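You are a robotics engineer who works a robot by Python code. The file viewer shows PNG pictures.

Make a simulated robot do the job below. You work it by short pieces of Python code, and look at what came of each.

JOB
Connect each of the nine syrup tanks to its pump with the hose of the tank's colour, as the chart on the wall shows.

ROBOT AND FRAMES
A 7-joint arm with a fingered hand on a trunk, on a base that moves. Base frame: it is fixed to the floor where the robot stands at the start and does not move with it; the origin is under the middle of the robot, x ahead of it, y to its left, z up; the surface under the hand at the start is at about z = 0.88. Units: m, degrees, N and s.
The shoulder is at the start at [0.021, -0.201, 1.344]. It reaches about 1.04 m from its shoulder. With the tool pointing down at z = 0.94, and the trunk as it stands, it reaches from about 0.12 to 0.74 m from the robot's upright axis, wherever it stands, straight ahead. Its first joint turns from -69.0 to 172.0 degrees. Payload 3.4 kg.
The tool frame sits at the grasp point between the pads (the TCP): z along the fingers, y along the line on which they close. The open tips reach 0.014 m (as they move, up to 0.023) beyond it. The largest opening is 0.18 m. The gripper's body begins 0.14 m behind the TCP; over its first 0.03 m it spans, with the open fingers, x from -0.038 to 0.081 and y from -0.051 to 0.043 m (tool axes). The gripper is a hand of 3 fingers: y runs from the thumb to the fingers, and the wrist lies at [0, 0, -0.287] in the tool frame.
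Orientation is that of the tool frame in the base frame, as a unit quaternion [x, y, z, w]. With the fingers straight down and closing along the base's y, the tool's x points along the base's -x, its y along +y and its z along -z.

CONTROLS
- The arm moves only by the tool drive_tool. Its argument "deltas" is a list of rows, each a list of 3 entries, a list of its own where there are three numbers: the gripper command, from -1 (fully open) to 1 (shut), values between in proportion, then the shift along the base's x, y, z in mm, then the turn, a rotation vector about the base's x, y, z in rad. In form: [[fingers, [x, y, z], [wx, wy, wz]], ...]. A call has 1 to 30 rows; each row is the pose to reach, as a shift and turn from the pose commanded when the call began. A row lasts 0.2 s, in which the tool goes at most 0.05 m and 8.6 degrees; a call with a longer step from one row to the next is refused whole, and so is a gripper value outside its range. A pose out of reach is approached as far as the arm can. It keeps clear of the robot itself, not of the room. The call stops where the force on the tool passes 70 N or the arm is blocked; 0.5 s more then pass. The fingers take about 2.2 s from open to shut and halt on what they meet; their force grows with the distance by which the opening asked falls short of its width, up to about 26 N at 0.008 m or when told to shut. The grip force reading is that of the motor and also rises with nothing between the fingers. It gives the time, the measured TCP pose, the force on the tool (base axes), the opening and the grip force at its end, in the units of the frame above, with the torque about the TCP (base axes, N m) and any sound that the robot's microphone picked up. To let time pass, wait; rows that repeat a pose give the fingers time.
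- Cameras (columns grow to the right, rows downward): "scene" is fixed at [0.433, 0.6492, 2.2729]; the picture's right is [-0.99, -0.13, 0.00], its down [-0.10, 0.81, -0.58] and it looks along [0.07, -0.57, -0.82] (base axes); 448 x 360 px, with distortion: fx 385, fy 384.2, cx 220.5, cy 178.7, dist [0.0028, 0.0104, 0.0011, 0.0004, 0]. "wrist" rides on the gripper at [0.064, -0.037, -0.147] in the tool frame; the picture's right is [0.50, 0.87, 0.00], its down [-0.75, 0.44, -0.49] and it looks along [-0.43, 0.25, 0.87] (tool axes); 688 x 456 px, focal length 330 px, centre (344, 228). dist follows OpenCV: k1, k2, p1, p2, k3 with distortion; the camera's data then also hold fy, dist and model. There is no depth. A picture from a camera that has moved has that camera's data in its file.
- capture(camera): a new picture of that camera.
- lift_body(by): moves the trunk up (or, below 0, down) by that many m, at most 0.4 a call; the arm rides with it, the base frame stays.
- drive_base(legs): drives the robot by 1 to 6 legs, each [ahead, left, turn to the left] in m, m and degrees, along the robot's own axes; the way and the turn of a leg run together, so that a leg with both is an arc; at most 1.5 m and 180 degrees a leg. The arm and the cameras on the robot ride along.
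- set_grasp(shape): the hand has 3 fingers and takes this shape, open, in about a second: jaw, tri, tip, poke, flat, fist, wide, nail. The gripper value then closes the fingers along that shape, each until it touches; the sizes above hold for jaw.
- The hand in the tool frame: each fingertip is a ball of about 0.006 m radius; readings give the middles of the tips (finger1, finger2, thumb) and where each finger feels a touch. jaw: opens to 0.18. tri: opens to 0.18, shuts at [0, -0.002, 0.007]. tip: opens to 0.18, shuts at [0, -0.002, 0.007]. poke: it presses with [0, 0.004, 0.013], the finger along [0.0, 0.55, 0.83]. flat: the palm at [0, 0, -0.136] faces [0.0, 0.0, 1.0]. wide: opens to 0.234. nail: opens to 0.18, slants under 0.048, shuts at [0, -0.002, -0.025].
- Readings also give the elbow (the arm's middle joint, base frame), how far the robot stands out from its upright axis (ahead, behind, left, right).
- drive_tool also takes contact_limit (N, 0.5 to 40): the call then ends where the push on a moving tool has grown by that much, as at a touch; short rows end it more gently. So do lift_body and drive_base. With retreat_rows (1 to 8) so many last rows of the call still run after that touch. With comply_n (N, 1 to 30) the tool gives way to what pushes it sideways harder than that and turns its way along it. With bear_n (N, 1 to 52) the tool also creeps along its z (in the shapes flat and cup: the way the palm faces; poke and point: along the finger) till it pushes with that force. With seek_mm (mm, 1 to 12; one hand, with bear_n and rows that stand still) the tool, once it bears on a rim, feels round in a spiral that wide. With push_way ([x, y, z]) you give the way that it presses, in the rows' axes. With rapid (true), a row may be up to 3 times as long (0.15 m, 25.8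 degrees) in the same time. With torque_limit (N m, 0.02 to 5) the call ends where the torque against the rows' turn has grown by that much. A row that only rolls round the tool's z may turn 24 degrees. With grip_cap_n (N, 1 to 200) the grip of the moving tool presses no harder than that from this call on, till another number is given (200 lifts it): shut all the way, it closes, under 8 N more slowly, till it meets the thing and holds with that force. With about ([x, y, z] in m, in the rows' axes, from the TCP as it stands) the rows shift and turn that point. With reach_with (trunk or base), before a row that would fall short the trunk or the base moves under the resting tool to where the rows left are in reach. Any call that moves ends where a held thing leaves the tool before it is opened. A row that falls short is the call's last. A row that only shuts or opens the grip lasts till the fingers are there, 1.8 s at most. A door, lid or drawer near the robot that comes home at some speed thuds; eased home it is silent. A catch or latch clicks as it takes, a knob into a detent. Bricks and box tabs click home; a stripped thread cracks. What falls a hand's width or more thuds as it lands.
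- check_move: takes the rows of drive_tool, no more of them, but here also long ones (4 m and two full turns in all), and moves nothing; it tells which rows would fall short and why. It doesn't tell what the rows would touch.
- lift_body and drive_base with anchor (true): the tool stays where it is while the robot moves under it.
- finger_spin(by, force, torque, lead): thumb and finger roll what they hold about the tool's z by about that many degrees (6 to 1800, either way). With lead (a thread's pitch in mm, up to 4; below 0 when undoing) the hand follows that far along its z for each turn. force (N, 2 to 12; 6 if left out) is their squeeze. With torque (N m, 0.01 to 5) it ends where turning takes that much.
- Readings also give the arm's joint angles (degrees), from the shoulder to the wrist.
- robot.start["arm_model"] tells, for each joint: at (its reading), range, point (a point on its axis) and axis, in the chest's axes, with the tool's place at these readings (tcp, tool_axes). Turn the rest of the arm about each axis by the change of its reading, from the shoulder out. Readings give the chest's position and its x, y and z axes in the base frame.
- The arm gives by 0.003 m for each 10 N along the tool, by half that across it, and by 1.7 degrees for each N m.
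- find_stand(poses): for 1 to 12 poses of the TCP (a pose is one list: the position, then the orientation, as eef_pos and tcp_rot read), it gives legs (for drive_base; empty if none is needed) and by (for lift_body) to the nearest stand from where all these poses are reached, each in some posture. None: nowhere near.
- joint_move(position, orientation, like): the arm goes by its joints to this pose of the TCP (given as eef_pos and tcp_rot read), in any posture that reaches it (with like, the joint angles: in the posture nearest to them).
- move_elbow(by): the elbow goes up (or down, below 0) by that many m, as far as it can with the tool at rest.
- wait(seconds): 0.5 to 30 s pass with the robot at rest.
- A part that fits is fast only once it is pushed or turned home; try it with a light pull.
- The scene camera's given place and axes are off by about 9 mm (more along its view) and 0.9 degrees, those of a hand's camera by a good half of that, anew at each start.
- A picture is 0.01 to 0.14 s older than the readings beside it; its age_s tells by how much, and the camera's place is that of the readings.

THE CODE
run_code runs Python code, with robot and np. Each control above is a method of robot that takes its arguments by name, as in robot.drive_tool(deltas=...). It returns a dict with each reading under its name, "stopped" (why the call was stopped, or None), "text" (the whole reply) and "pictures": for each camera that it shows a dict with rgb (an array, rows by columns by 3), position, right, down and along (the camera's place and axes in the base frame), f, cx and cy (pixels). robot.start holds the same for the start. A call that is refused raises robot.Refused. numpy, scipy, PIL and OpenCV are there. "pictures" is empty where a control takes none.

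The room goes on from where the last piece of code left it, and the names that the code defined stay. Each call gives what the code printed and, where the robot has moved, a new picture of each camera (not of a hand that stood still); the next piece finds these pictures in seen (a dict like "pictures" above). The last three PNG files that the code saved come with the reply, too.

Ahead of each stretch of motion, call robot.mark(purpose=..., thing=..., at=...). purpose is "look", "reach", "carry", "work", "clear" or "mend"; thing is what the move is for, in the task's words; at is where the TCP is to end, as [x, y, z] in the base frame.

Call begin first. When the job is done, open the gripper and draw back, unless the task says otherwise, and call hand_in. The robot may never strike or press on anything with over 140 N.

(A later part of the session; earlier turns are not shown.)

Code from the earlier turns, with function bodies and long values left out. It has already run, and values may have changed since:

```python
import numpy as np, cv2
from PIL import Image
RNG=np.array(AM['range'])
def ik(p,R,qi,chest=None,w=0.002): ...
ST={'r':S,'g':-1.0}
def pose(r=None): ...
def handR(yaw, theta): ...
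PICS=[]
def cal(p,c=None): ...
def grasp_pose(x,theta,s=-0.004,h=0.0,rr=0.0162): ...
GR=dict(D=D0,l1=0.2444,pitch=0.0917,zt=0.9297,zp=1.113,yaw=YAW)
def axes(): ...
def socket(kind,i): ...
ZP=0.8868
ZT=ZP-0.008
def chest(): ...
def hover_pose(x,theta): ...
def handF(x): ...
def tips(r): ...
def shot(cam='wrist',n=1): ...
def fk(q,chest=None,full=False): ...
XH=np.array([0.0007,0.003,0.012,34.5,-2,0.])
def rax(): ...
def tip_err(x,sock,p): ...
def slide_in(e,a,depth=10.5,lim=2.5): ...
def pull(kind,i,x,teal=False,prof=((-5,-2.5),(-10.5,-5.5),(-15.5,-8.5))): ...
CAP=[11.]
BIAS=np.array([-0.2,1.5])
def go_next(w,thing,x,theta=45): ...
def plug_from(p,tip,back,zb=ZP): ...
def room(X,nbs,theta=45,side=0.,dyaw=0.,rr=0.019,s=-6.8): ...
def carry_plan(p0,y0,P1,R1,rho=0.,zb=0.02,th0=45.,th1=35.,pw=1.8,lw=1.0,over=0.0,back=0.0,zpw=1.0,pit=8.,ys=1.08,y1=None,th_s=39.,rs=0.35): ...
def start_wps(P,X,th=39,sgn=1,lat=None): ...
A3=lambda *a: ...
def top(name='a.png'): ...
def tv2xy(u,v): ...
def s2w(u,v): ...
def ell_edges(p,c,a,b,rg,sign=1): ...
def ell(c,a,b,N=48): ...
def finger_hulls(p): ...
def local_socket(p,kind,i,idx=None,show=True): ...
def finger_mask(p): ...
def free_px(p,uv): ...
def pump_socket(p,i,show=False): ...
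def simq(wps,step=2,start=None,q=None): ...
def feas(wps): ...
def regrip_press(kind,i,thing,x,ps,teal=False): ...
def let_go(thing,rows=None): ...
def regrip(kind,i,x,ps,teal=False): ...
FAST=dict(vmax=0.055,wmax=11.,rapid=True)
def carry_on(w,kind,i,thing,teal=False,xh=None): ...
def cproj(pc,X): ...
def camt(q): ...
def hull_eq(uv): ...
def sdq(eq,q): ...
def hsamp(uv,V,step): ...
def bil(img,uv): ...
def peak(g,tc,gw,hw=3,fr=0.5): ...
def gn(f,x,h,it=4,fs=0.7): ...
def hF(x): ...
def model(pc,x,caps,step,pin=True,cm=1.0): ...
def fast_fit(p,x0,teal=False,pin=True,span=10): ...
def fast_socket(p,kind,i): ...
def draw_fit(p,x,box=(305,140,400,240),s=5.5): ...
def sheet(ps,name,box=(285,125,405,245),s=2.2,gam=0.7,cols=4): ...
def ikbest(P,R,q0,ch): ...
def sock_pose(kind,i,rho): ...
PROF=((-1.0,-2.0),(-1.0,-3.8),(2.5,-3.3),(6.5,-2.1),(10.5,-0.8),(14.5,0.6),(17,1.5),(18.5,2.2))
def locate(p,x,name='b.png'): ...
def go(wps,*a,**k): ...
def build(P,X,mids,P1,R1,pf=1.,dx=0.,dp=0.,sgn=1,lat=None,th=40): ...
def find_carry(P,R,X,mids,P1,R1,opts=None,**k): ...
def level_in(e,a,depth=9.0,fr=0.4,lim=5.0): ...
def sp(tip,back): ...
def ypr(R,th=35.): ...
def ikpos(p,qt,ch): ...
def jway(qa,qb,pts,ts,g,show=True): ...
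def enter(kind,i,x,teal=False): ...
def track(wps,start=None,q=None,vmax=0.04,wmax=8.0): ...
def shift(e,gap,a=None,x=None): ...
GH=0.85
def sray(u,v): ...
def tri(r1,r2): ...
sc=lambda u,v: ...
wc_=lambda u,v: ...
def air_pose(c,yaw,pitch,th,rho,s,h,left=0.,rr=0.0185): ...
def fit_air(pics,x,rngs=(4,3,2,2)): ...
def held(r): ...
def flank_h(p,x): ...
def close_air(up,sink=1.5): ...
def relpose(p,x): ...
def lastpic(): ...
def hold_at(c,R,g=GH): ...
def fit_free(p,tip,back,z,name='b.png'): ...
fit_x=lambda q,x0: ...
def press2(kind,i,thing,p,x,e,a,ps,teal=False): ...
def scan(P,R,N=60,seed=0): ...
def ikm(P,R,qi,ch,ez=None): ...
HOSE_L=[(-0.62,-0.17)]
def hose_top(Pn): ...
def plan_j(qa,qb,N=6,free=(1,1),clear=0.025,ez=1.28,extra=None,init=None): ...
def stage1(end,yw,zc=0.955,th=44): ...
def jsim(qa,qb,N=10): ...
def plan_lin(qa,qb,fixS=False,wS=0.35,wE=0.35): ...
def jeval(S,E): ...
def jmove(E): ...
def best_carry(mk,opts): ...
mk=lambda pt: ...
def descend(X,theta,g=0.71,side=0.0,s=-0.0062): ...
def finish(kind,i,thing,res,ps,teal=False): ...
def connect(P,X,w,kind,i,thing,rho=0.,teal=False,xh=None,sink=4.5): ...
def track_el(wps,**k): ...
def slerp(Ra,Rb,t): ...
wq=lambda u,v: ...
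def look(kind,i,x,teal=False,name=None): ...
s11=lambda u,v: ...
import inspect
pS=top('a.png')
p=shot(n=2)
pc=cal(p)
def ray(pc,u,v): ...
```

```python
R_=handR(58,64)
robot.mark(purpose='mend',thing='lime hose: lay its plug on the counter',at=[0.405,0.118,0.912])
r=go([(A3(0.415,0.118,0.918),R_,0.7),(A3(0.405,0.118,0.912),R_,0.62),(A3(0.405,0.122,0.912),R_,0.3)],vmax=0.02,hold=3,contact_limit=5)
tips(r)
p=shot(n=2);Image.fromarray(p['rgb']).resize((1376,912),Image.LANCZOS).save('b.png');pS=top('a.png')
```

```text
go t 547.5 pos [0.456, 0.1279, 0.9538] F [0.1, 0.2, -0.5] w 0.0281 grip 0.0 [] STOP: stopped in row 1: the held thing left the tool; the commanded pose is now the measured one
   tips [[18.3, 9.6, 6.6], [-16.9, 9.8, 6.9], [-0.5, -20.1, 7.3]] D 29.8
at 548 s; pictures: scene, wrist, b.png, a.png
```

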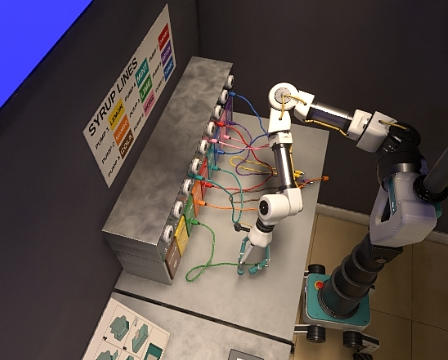

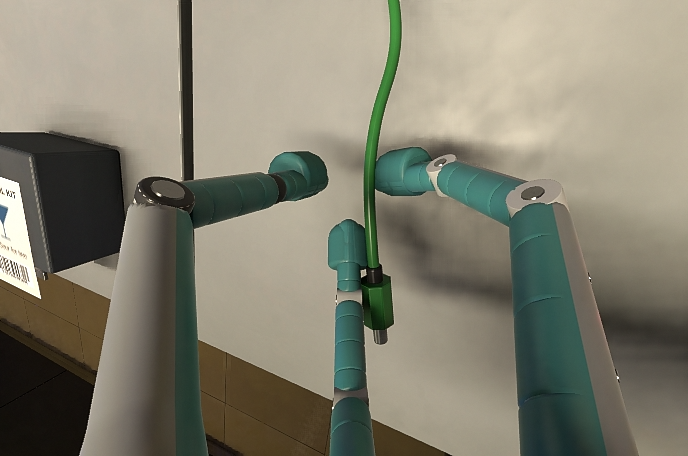

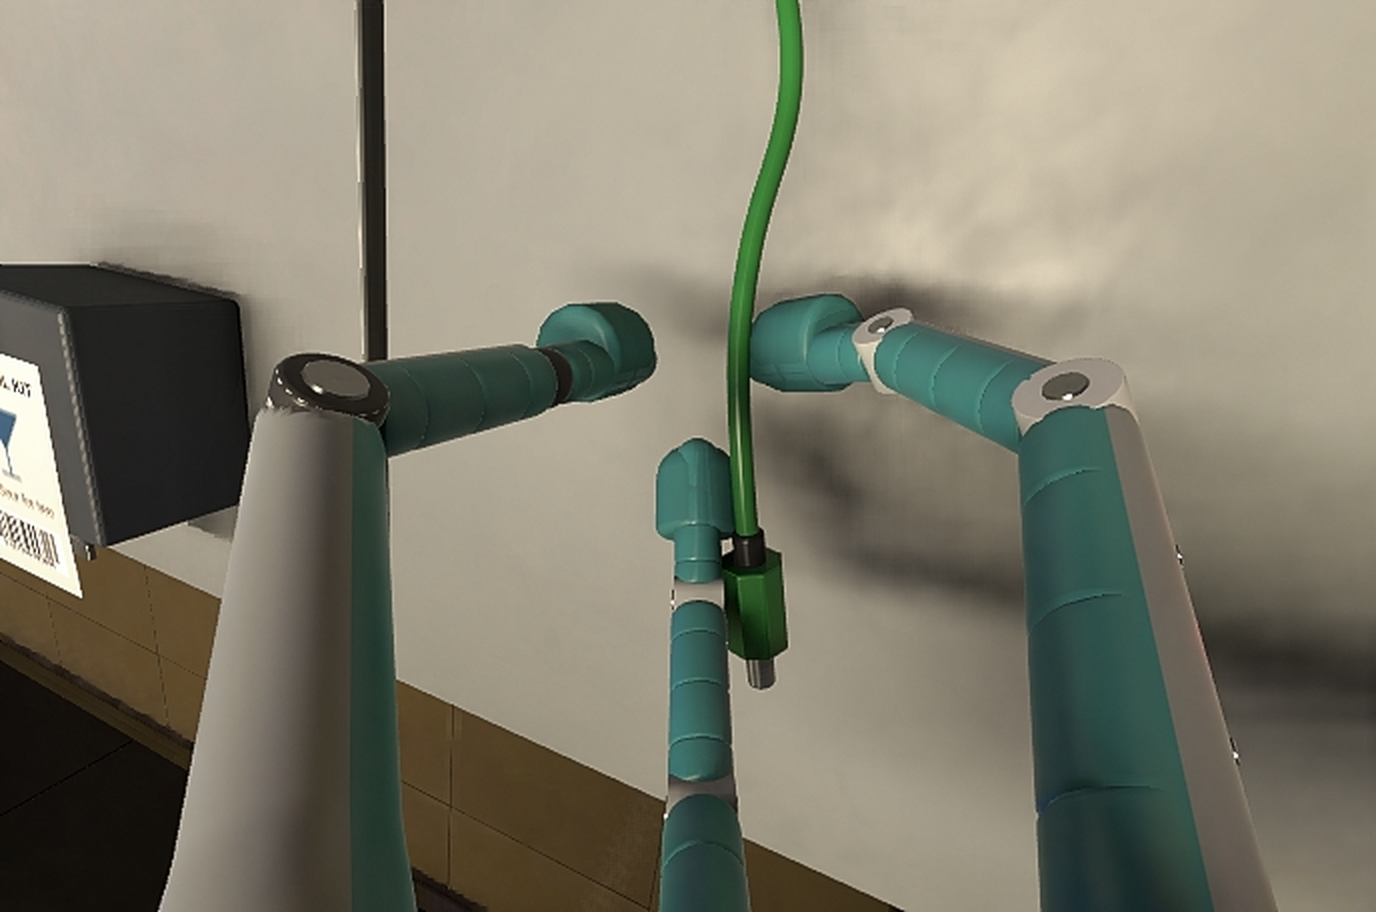

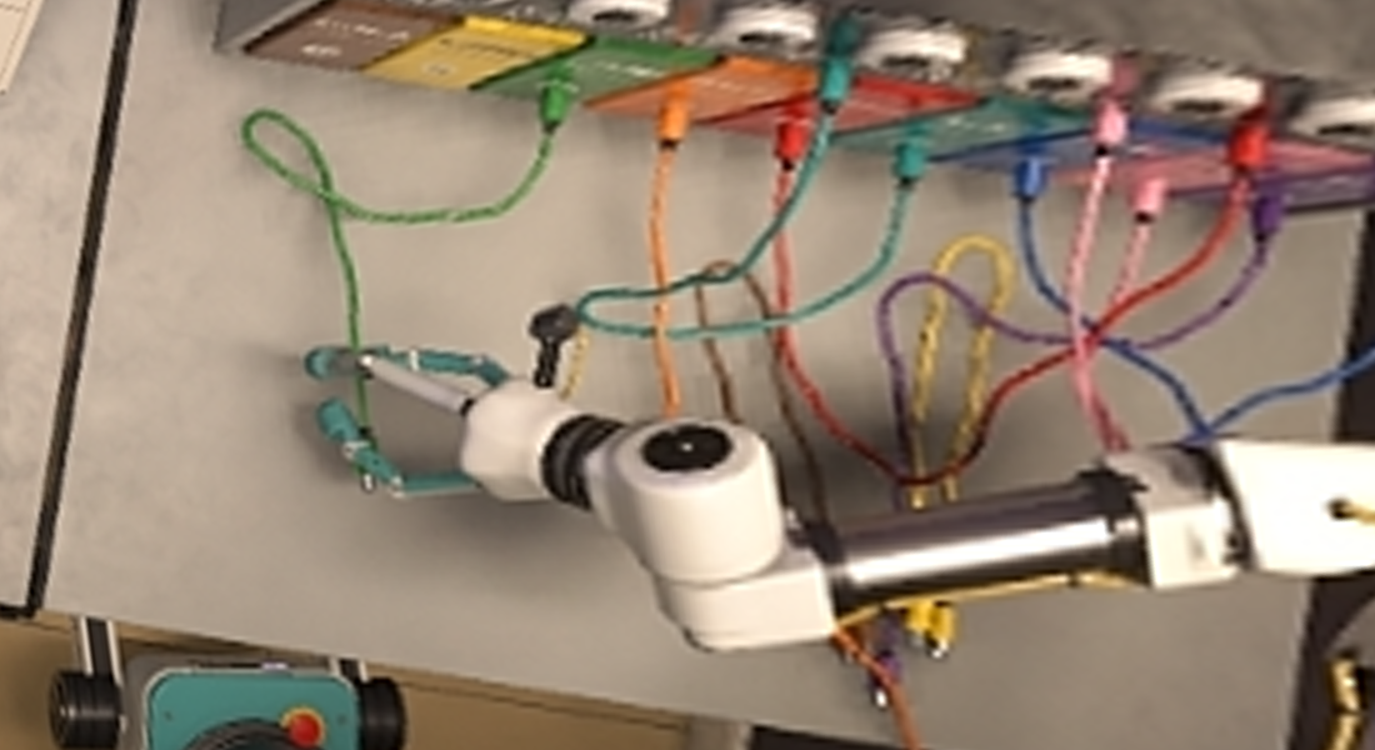

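```python
r=go([(A3(0.415,0.118,0.918),R_,0.7),(A3(0.405,0.118,0.912),R_,0.62),(A3(0.405,0.122,0.912),R_,0.3)],vmax=0.02,hold=3)
tips(r)
p=shot(n=2);pS=top('a.png')
```

```text
go t 549.5 pos [0.4032, 0.1227, 0.9112] F [1.6, -0.4, 0.0] w 0.0638 grip 0.0 ['mean force: [0.17, -0.12, -0.58]'] 
   tips [[33.8, 19.3, 6.6], [-33.6, 18.6, 7.2], [-0.1, -37.6, 6.6]] D 56.5
at 550 s; pictures: scene, wrist, a.png
```

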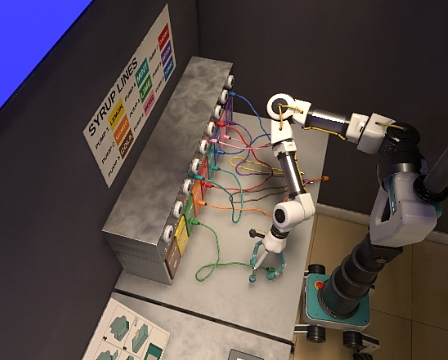

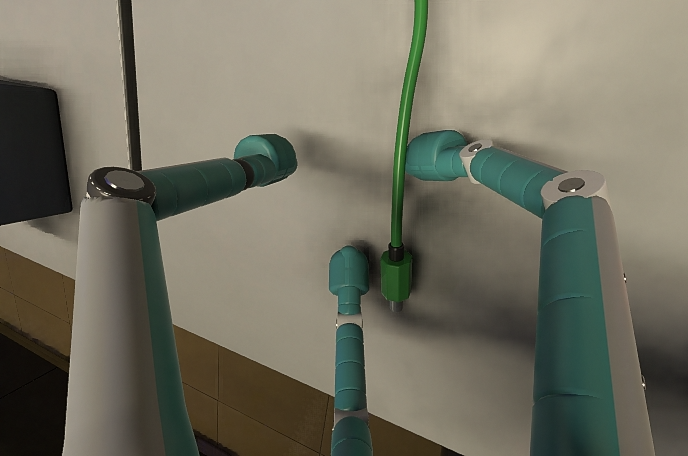

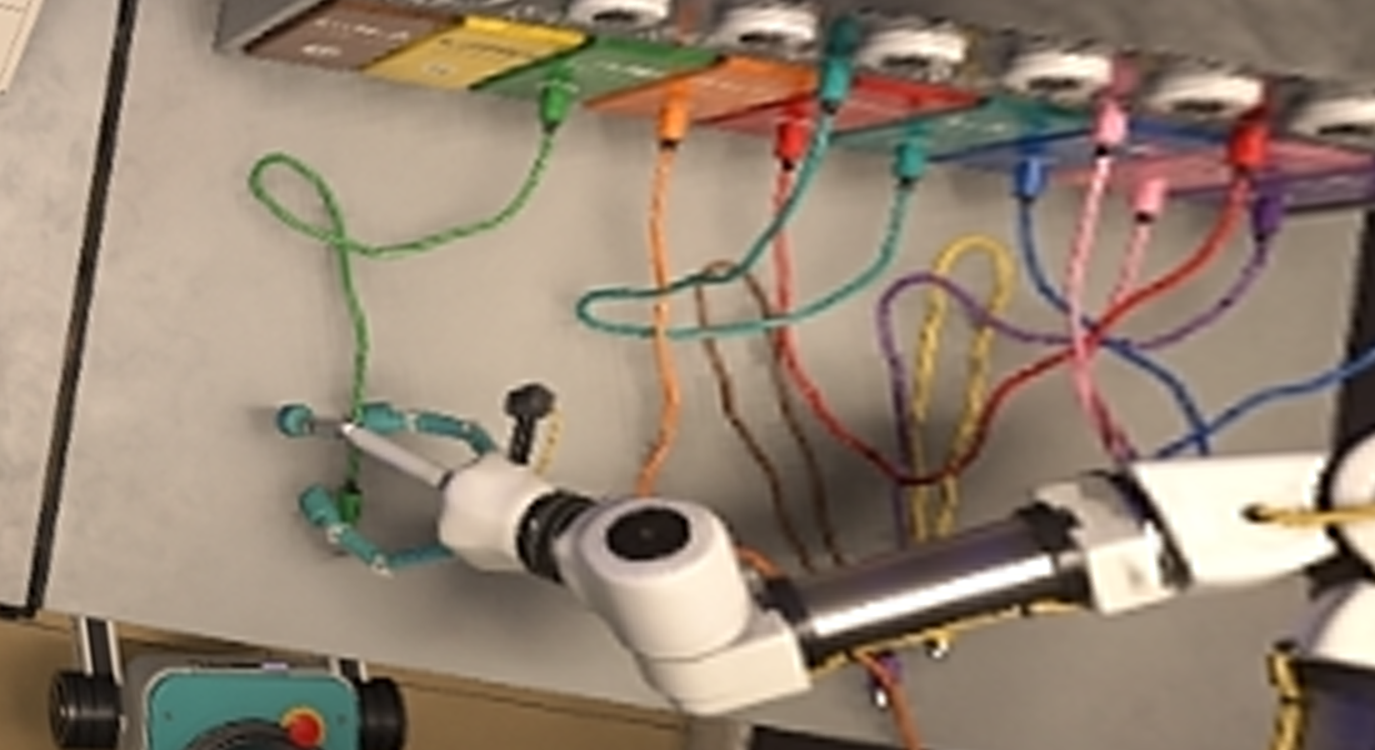

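```python
robot.mark(purpose='clear',thing='lime hose',at=[0.405,0.115,0.914])
r=go([(A3(0.405,0.119,0.913),handR(53,67),0.0),(A3(0.405,0.115,0.914),handR(48,70),-0.2)],vmax=0.004,wmax=4,hold=2)
tips(r)
p=shot(n=2);pS=top('a.png')
```

```text
go t 550.9 pos [0.4046, 0.1143, 0.916] F [-0.1, 0.2, 0.4] w 0.1067 grip 0.0 ['mean force: [0.08, -0.23, 0.21]'] 
   tips [[51.9, 29.6, 7.9], [-51.9, 30.8, 6.9], [-0.1, -59.7, 7.5]] D 89.9
at 551 s; pictures: scene, wrist, a.png
```

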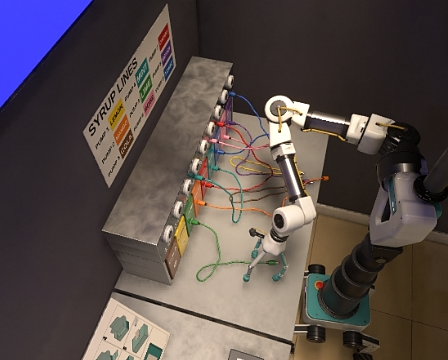

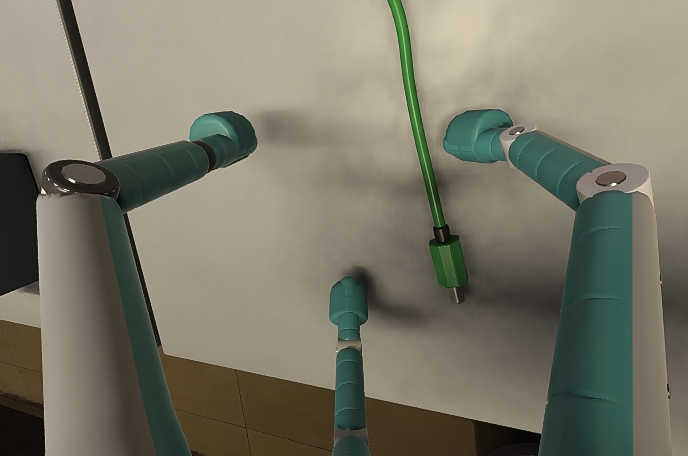

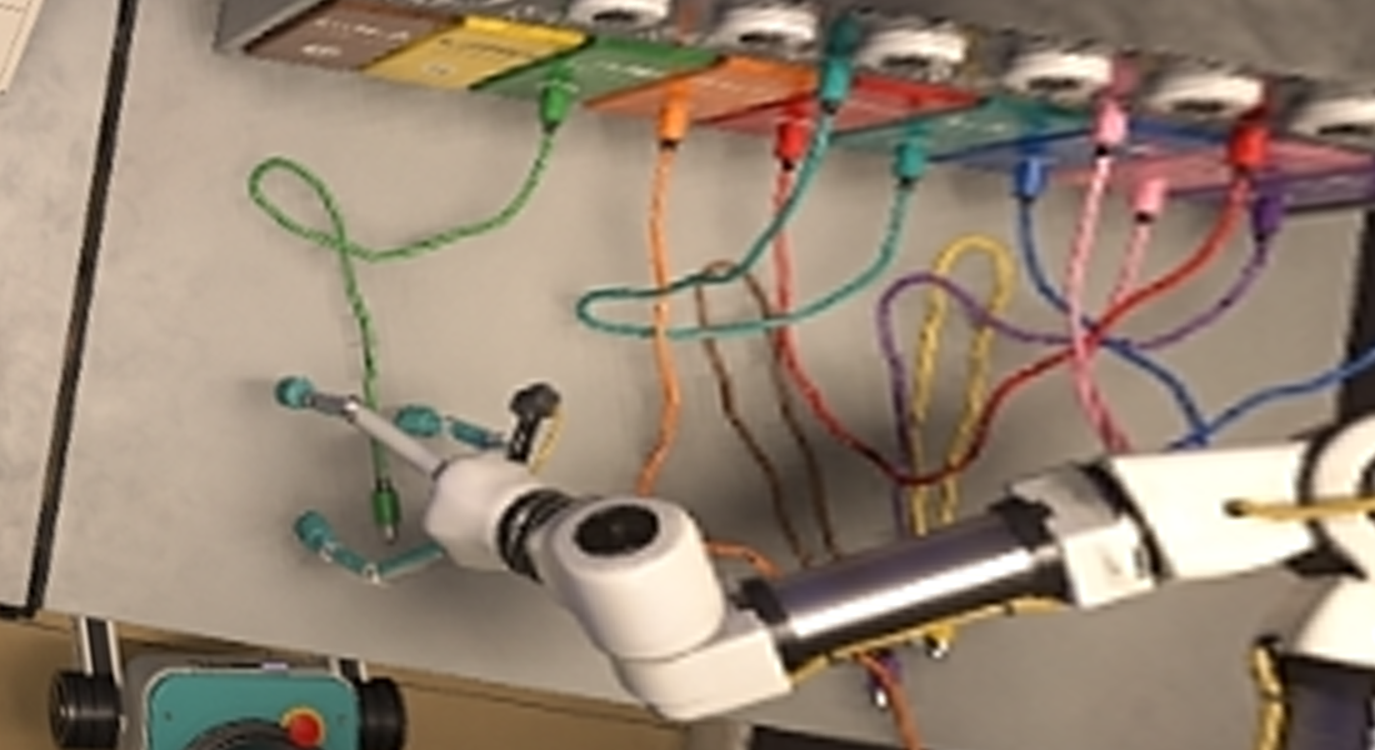

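```python
x=sp((391,537),(383,487));print(x)
pc=cal(p)
def w2z(pc,u,v,z):
    d=ray(pc,u,v);return pc['position']+d*(z-pc['position'][2])/d[2]
t=w2z(pc,458,303,ZP);b=w2z(pc,443,236,ZP);print(t,b)
d=(t-b)[:2];d/=np.linalg.norm(d);x=np.r_[t[:2]-d*0.027,np.degrees(np.arctan2(d[1],d[0]))%360];print(x)
X=locate(p,x)
H,RH=hover_pose(X,45)
w=[(A3(0.40,0.112,0.95),handR(55,68),0.0),(A3(0.385,0.10,0.975),handR(100,60),0.5),(A3(0.375,0.09,0.965),handR(150,52),0.7),(H,RH,0.7)]
Q=track_el(w)
```

```text
[  0.3631   0.0715 188.9121]
[0.3315 0.0666 0.8868] [0.3746 0.0716 0.8868]
[  0.3584   0.0697 186.6346]
plug [  0.3593   0.0702 187.4162] moved [1.  0.4 0.8] rms 0.23 frac 0.80
err 0.621 dq [14. 16. 15. 49. 50. 73. 38.] margin 0 q2 -9..29 elbow z min 1.31 end [ 0.4  -0.13  1.34] wrist-rack 0.118 [  97.   -9. -147.   59.  -18.   87. -152.] would fall short: row 8, 9, 10, 11, 12, 13, 14, 15, 16, 17, 18, 19 (row 8: joint 3, 7 at its end (1 is at the shoulder);
at 551 s; pictures: scene, wrist, b.png
```

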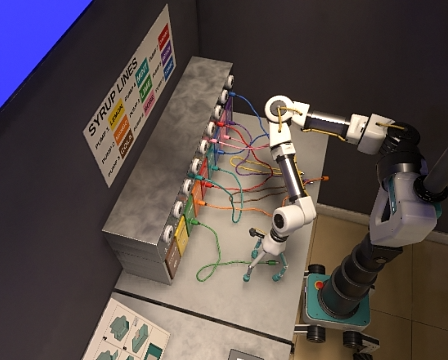

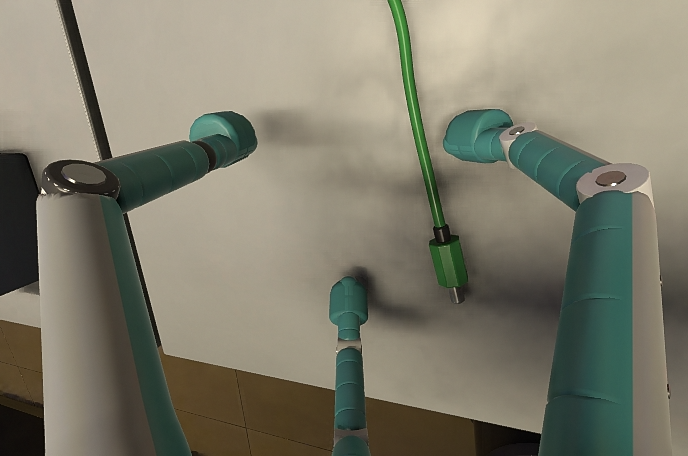

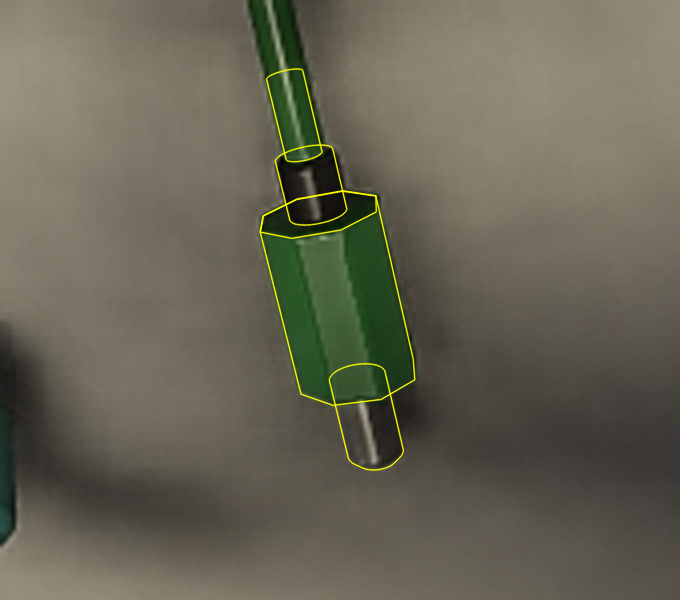

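```python
ch=chest();P,R=grasp_pose(X,45,s=-0.0072);q0=np.array(ST['r']['joint angles']);print(q0,RNG.T)
rng=np.random.default_rng(0);sols=[]
for k in range(24):
    qi=np.r_[rng.uniform(40,120),rng.uniform(0,60),rng.uniform(-140,-40),rng.uniform(60,130),rng.uniform(-150,150),rng.uniform(-80,80),rng.uniform(-150,150)]
    q,m,el=ikm(H,RH,qi,ch,ez=1.33);e=np.linalg.norm(fk(q,ch)[0]-H)
    if e<0.003 and not any(np.abs(q-s_).max()<15 for s_ in sols): sols.append(q);print(q.round(0),'margin %.0f'%m,el.round(2))
```

```text
[  91.1   18.5 -119.2  130.3   49.7  -61.7 -103.6] [[ -66.  -23. -147.    2. -164. -115. -172.]
 [ 170.  147.  147.  144.  164.  115.  172.]]
[ 104.  -17. -164.   62.    0.   84.  197.] margin -25 [ 0.38 -0.08  1.37]
[  96.   -7. -143.   58.  -22.   88. -150.] margin 4 [ 0.4  -0.13  1.33]
[  95.   -5. -120.   70.  145.  -89.   52.] margin 18 [ 0.4  -0.14  1.33]
[ 104.  -18. -144.   64. -189.  -84.   35.] margin -25 [ 0.38 -0.06  1.38]
at 551 s; pictures: none, as the robot has not moved
```

```python
qh=sols[2];qg,_=ik(P,R,qh,ch);print(qg.round(0))
print(socket('pump',5))
def mk(o):
    rho,rl=o
    P1,R1=sock_pose('pump',5,rho)
    mids=[(0.37,0.01,0.985,222,rl[0],0),(0.42,-0.055,1.06,258,rl[1],0),(0.49,-0.13,1.12,298,rl[2],0),(0.565,-0.18,1.135,333,rl[3],0)]
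    return build(P,X,mids,P1,R1,sgn=1,th=40)
for o in [(48,(10,25,38,45)),(48,(20,38,48,48)),(54,(25,45,54,54)),(60,(25,45,56,60))]:
    w_=mk(o);Q,e_,dq=track(w_,start=(P,R),q=qg);J=np.array([fk(q,ch,True)[2] for q in Q]);mg=np.minimum(Q-RNG[:,0],RNG[:,1]-Q).min()
    print(o,'err %.3f'%e_,dq.round(0),'margin %.0f'%mg,'q2 max %.0f'%Q[:,1].max(),Q[-1].round(0),'elbow',J[-1,3].round(2),'wrist-rack %.3f'%(GR['D']-J[:,5]@axes()[0]).min(),'elbow-rack %.3f'%(GR['D']-J[:,3]@axes()[0]).min())
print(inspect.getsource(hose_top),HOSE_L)
wj=plan_j(q0,qh,free=(0.3,0.2),ez=1.33)
```

```text
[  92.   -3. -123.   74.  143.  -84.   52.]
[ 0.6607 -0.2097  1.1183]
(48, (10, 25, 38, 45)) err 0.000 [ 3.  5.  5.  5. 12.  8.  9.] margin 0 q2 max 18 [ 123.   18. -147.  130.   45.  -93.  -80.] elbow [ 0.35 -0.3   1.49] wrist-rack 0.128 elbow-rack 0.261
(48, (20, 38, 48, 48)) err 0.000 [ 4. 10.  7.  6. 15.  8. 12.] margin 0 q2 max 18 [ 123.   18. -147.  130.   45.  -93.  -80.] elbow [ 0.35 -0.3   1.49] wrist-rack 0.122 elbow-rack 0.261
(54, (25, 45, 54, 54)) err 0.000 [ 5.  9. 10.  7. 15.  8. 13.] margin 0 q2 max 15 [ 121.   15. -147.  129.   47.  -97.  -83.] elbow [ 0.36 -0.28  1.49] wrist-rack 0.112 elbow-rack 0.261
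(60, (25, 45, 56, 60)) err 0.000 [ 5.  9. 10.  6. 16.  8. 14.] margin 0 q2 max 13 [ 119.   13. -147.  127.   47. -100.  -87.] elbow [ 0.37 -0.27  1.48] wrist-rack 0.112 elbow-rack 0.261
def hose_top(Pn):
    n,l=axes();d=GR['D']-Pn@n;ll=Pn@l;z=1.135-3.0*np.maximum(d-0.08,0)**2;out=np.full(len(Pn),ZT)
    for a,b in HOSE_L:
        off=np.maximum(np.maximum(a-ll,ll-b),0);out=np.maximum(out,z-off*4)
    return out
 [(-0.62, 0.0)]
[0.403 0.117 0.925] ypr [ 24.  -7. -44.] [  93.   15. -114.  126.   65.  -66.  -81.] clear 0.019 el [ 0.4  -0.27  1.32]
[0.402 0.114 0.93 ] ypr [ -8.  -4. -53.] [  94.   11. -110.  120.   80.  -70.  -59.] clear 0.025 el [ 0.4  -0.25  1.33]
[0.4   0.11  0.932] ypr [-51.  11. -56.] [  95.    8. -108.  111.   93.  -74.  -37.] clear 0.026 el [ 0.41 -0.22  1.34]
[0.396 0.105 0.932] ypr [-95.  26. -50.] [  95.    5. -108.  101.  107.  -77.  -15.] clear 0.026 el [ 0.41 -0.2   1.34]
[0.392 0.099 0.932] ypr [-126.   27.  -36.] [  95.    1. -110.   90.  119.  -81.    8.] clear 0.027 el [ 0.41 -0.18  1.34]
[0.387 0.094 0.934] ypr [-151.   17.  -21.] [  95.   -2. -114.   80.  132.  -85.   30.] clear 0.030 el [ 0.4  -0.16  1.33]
at 551 s; pictures: none, as the robot has not moved
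```

```python
up=[0.025,0.04,0.04,0.035,0.025,0.012];gs=[-0.15,0.2,0.6,0.7,0.7,0.7]
w=[(A3(0.405,0.115,0.935),handR(45,68),-0.2)]+[(a+[0,0,u_],b,g_) for (a,b,_),u_,g_ in zip(wj,up,gs)]+[(H,RH,0.7)]
Q=track_el(w)
if feas(w)[0]:
    p,X2=go_next([None]+w,'lime hose, free plug',X)
```

```text
err 0.000 dq [1. 2. 3. 3. 6. 2. 6.] margin 11 q2 -1..20 elbow z min 1.30 end [ 0.41 -0.16  1.3 ] wrist-rack 0.118 [  89.   -1. -110.   71.  135.  -93.   58.] every row is in reach
go t 557.3 pos [0.3833, 0.0884, 0.9371] F [0.0, -0.4, 0.5] w 0.0269 grip 0.1 [] 
[88.1, -0.2, -108.4, 72.8, 133.2, -93.2, 59.8] [0.4086, -0.1696, 1.2925]
plug [  0.3584   0.0701 188.0864] moved [-0.9 -0.1  0.7] rms 0.54 frac 0.79
at 557 s; pictures: scene, wrist, b.png
```

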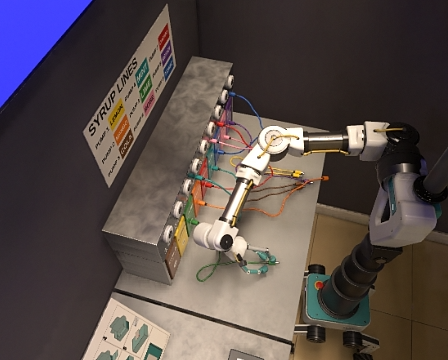

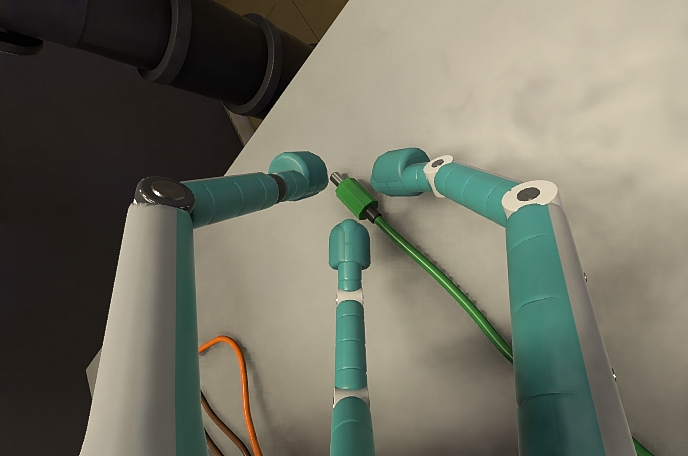

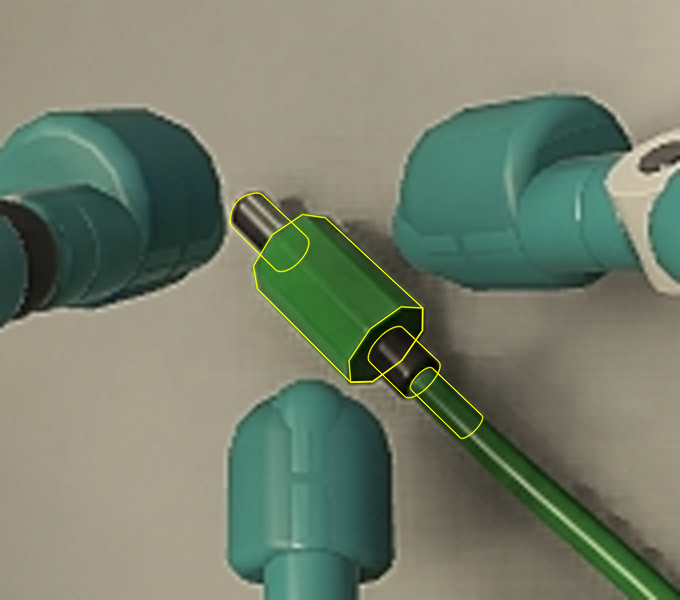

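```python
X=X2;P,R=grasp_pose(X,45,s=-0.0072)
opts=[(48,(10,25,38,45)),(48,(20,38,48,48)),(54,(22,42,54,54)),(60,(25,45,56,60))]
ws=best_carry(mk,opts)
for w_ in ws: print(feas([(P,R,0.7)]+w_)[1][:300])
print(PROF,BIAS)
```

```text
(48, (10, 25, 38, 45)) err 0.000 [ 5.  5.  5.  5. 12.  8. 10.] margin 0 q2 max 18 [ 123.   18. -147.  130.   45.  -94.  -80.] True
(48, (20, 38, 48, 48)) err 0.000 [ 5.  9.  7.  6. 15.  8. 11.] margin 0 q2 max 18 [ 123.   18. -147.  130.   45.  -94.  -80.] True
(54, (22, 42, 54, 54)) err 0.000 [ 5.  9.  8.  7. 16.  8. 13.] margin 0 q2 max 15 [ 121.   15. -147.  129.   46.  -97.  -83.] True
(60, (25, 45, 56, 60)) err 0.000 [ 6.  9. 10.  6. 16.  8. 13.] margin 0 q2 max 13 [ 119.   13. -147.  127.   47. -101.  -86.] True
every row is in reach
every row is in reach
every row is in reach
every row is in reach
((-1.0, -2.0), (-1.0, -3.8), (2.5, -3.3), (6.5, -2.1), (10.5, -0.8), (14.5, 0.6), (17, 1.5), (18.5, 2.2)) [-0.2  1.5]
at 557 s; pictures: scene, wrist
```

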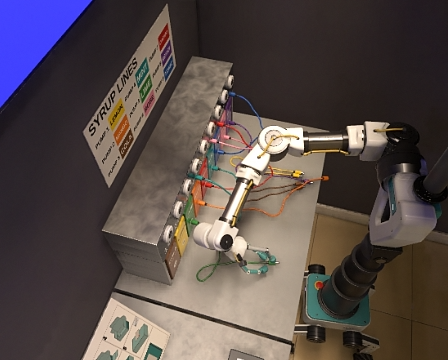

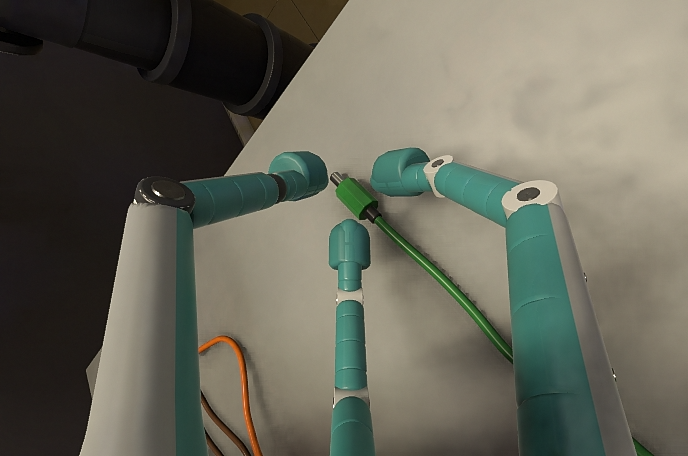

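```python
wc=mk((52,(20,40,50,52)));n,l=axes();P1,R1=wc[-1][:2]
okf=feas([(P,R,0.7)]+wc+[(P1+n*0.04+[0,0,-0.008],R1,GH),(P1+n*0.04+[0,0,0.008],R1,GH)]);print(okf)
if okf[0]:
    robot.mark(purpose='reach',thing='lime hose, free plug',at=P.tolist())
    P,R,okd=descend(X,45,s=-0.0072)
    if okd: ok,x,ps=connect(P,X,wc,'pump',5,'lime hose plug into pump 5',rho=52,sink=5)
```

```text
(True, 'every row is in reach')
over t 558.8 pos [0.3657, 0.0712, 0.9029] F [0.6, -0.2, 0.2] w 0.0269 grip 0.1 [] 
touch t 560.1 pos [0.3658, 0.073, 0.8987] F [0.7, 0.3, 1.7] w 0.0265 grip 0.1 ['touch: [-, [-0.0146, 0.012, 0.0152], -]'] STOP: stopped in row 4: the force on the tool changed by as much as was asked; the commanded pose now lies on the ro
   off (mm, along/side/up) [-1.3 -1.8  1.2] tip heights [0.0085, 0.0083, 0.0289]
close t 561.6 pos [0.3674, 0.072, 0.8946] F [-0.4, 0.5, 4.3] w 0.0198 grip 11.0 ['mean force: [0.12, -0.01, 5.17]', 'touch: [[0.0093, 0.0047, 0.0056], [-0.0073, 0.0036, 0.0066], [0.0, -0.0123, 0.01]]'] 
   tips [[12.0, 4.2, 6.4], [-12.1, 4.1, 5.0], [0.0, -13.0, 5.5]] D 17.1
go t 566.6 pos [0.6178, -0.1993, 1.1258] F [0.3, -0.1, -0.6] w 0.0159 grip 10.8 ['touch: [[0.0074, 0.0069, 0.0122], [-0.0077, 0.0028, 0.0119], -]'] 
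   tips [[11.5, 5.3, 5.3], [-10.7, -0.1, 5.5], [-0.1, -4.5, 3.3]] D 7.1
   cmd-meas [ 0.4  3.5 -0.7] [121.7, 16.2, -146.6, 130.0, 46.3, -96.2, -81.7]
Traceback (most recent call last):
  File "code217", line 32, in connect
    return carry_on(w,kind,i,thing,teal,xh)
  File "code124", line 38, in carry_on
    res,ps=enter(kind,i,XH if xh is None else xh,teal);ok,x=False,None
           ~~~~~^^^^^^^^^^^^^^^^^^^^^^^^^^^^^^^^^^^^^^
  File "code156", line 13, in enter
    p,sk,x,e,a=look(kind,i,x,teal);ps.append(p);m=np.hypot(*(e[1:]-BIAS));big=(not turned) and (abs(a[1]-1.5)>8 or abs(a[0]+1)>8)
               ~~~~^^^^^^^^^^^^^^^
  File "code231", line 3, in look
    if x is XH or x is None: x=fit_wide(p,np.r_[XH[:3],35,0,0],teal,hyp=WIDE,span=9,sy=4)
                               ~~~~~~~~^^^^^^^^^^^^^^^^^^^^^^^^^^^^^^^^^^^^^^^^^^^^^^^^^^
TypeError: onplane() takes 4 positional arguments but 5 were given
at 567 s; pictures: scene, wrist
```

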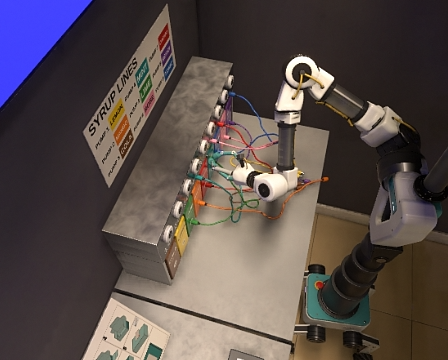

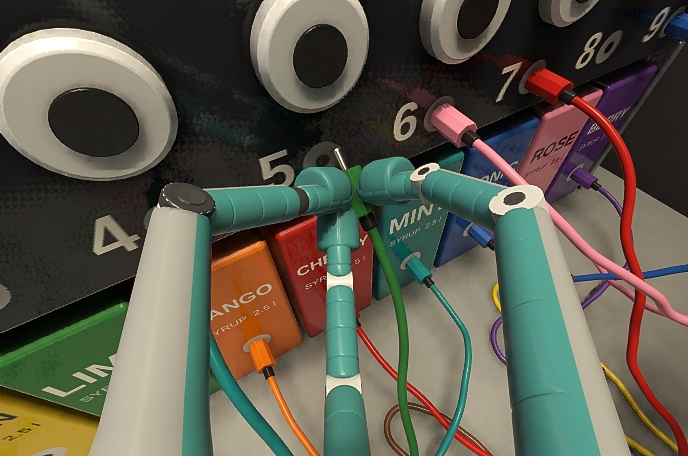

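```python
import linecache,re
src=''.join(linecache.cache['code3'][2]);exec(re.search(r'^def ray\(.*\n(?:    .*\n)*',src,re.M).group(0))
def w2z(pc,u,v,z):
    o,d=ray(pc,u,v);return o+d*(z-o[2])/d[2]
p=PICS[-1];print(p['r']['time'])
sk=fast_socket(p,'pump',5)
WIDE2=[(dt,yw,ro) for dt in (-13,-6.5,0,6.5,13,19,26) for yw in (-24,-16,-8,0,8,16) for ro in (0,22)]
x=fit_wide(p,np.r_[XH[:3],35,0,0],False,hyp=WIDE2,span=11,sy=10)
e,a=tip_err(x,sk,p);print((x[:3]*1000).round(1),x[3:].round(1),e.round(1),a.round(1),p['fit'],p['alts'],p['ring'])
Image.fromarray(draw_fit(p,p['xraw'],s=7)).save('a.png')
Image.fromarray(p['rgb'][120:260,280:420]).resize((980,980),Image.BICUBIC).save('b.png')
Image.fromarray(seen['wrist']['rgb'][120:260,280:420]).resize((980,980),Image.BICUBIC).save('c.png')
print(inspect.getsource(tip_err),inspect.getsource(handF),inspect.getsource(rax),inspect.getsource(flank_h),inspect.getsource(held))
```

```text
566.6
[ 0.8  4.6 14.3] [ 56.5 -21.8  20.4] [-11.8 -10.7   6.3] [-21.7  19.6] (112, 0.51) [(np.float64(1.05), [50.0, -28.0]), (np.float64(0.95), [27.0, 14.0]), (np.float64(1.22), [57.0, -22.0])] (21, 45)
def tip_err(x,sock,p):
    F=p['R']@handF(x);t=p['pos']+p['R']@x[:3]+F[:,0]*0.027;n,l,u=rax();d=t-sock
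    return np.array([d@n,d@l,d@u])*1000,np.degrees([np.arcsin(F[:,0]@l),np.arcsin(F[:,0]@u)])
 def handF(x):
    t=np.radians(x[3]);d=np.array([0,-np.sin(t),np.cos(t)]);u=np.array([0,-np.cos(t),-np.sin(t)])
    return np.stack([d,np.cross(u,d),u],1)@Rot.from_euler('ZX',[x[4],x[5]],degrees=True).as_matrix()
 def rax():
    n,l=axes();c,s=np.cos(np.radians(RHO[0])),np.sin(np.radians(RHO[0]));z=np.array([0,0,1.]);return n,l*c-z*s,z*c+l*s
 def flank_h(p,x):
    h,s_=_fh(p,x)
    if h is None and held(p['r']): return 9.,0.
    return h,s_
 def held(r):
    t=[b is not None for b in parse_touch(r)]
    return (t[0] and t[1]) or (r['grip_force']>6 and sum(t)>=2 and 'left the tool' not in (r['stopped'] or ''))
at 567 s; pictures: a.png, b.png, c.png
```

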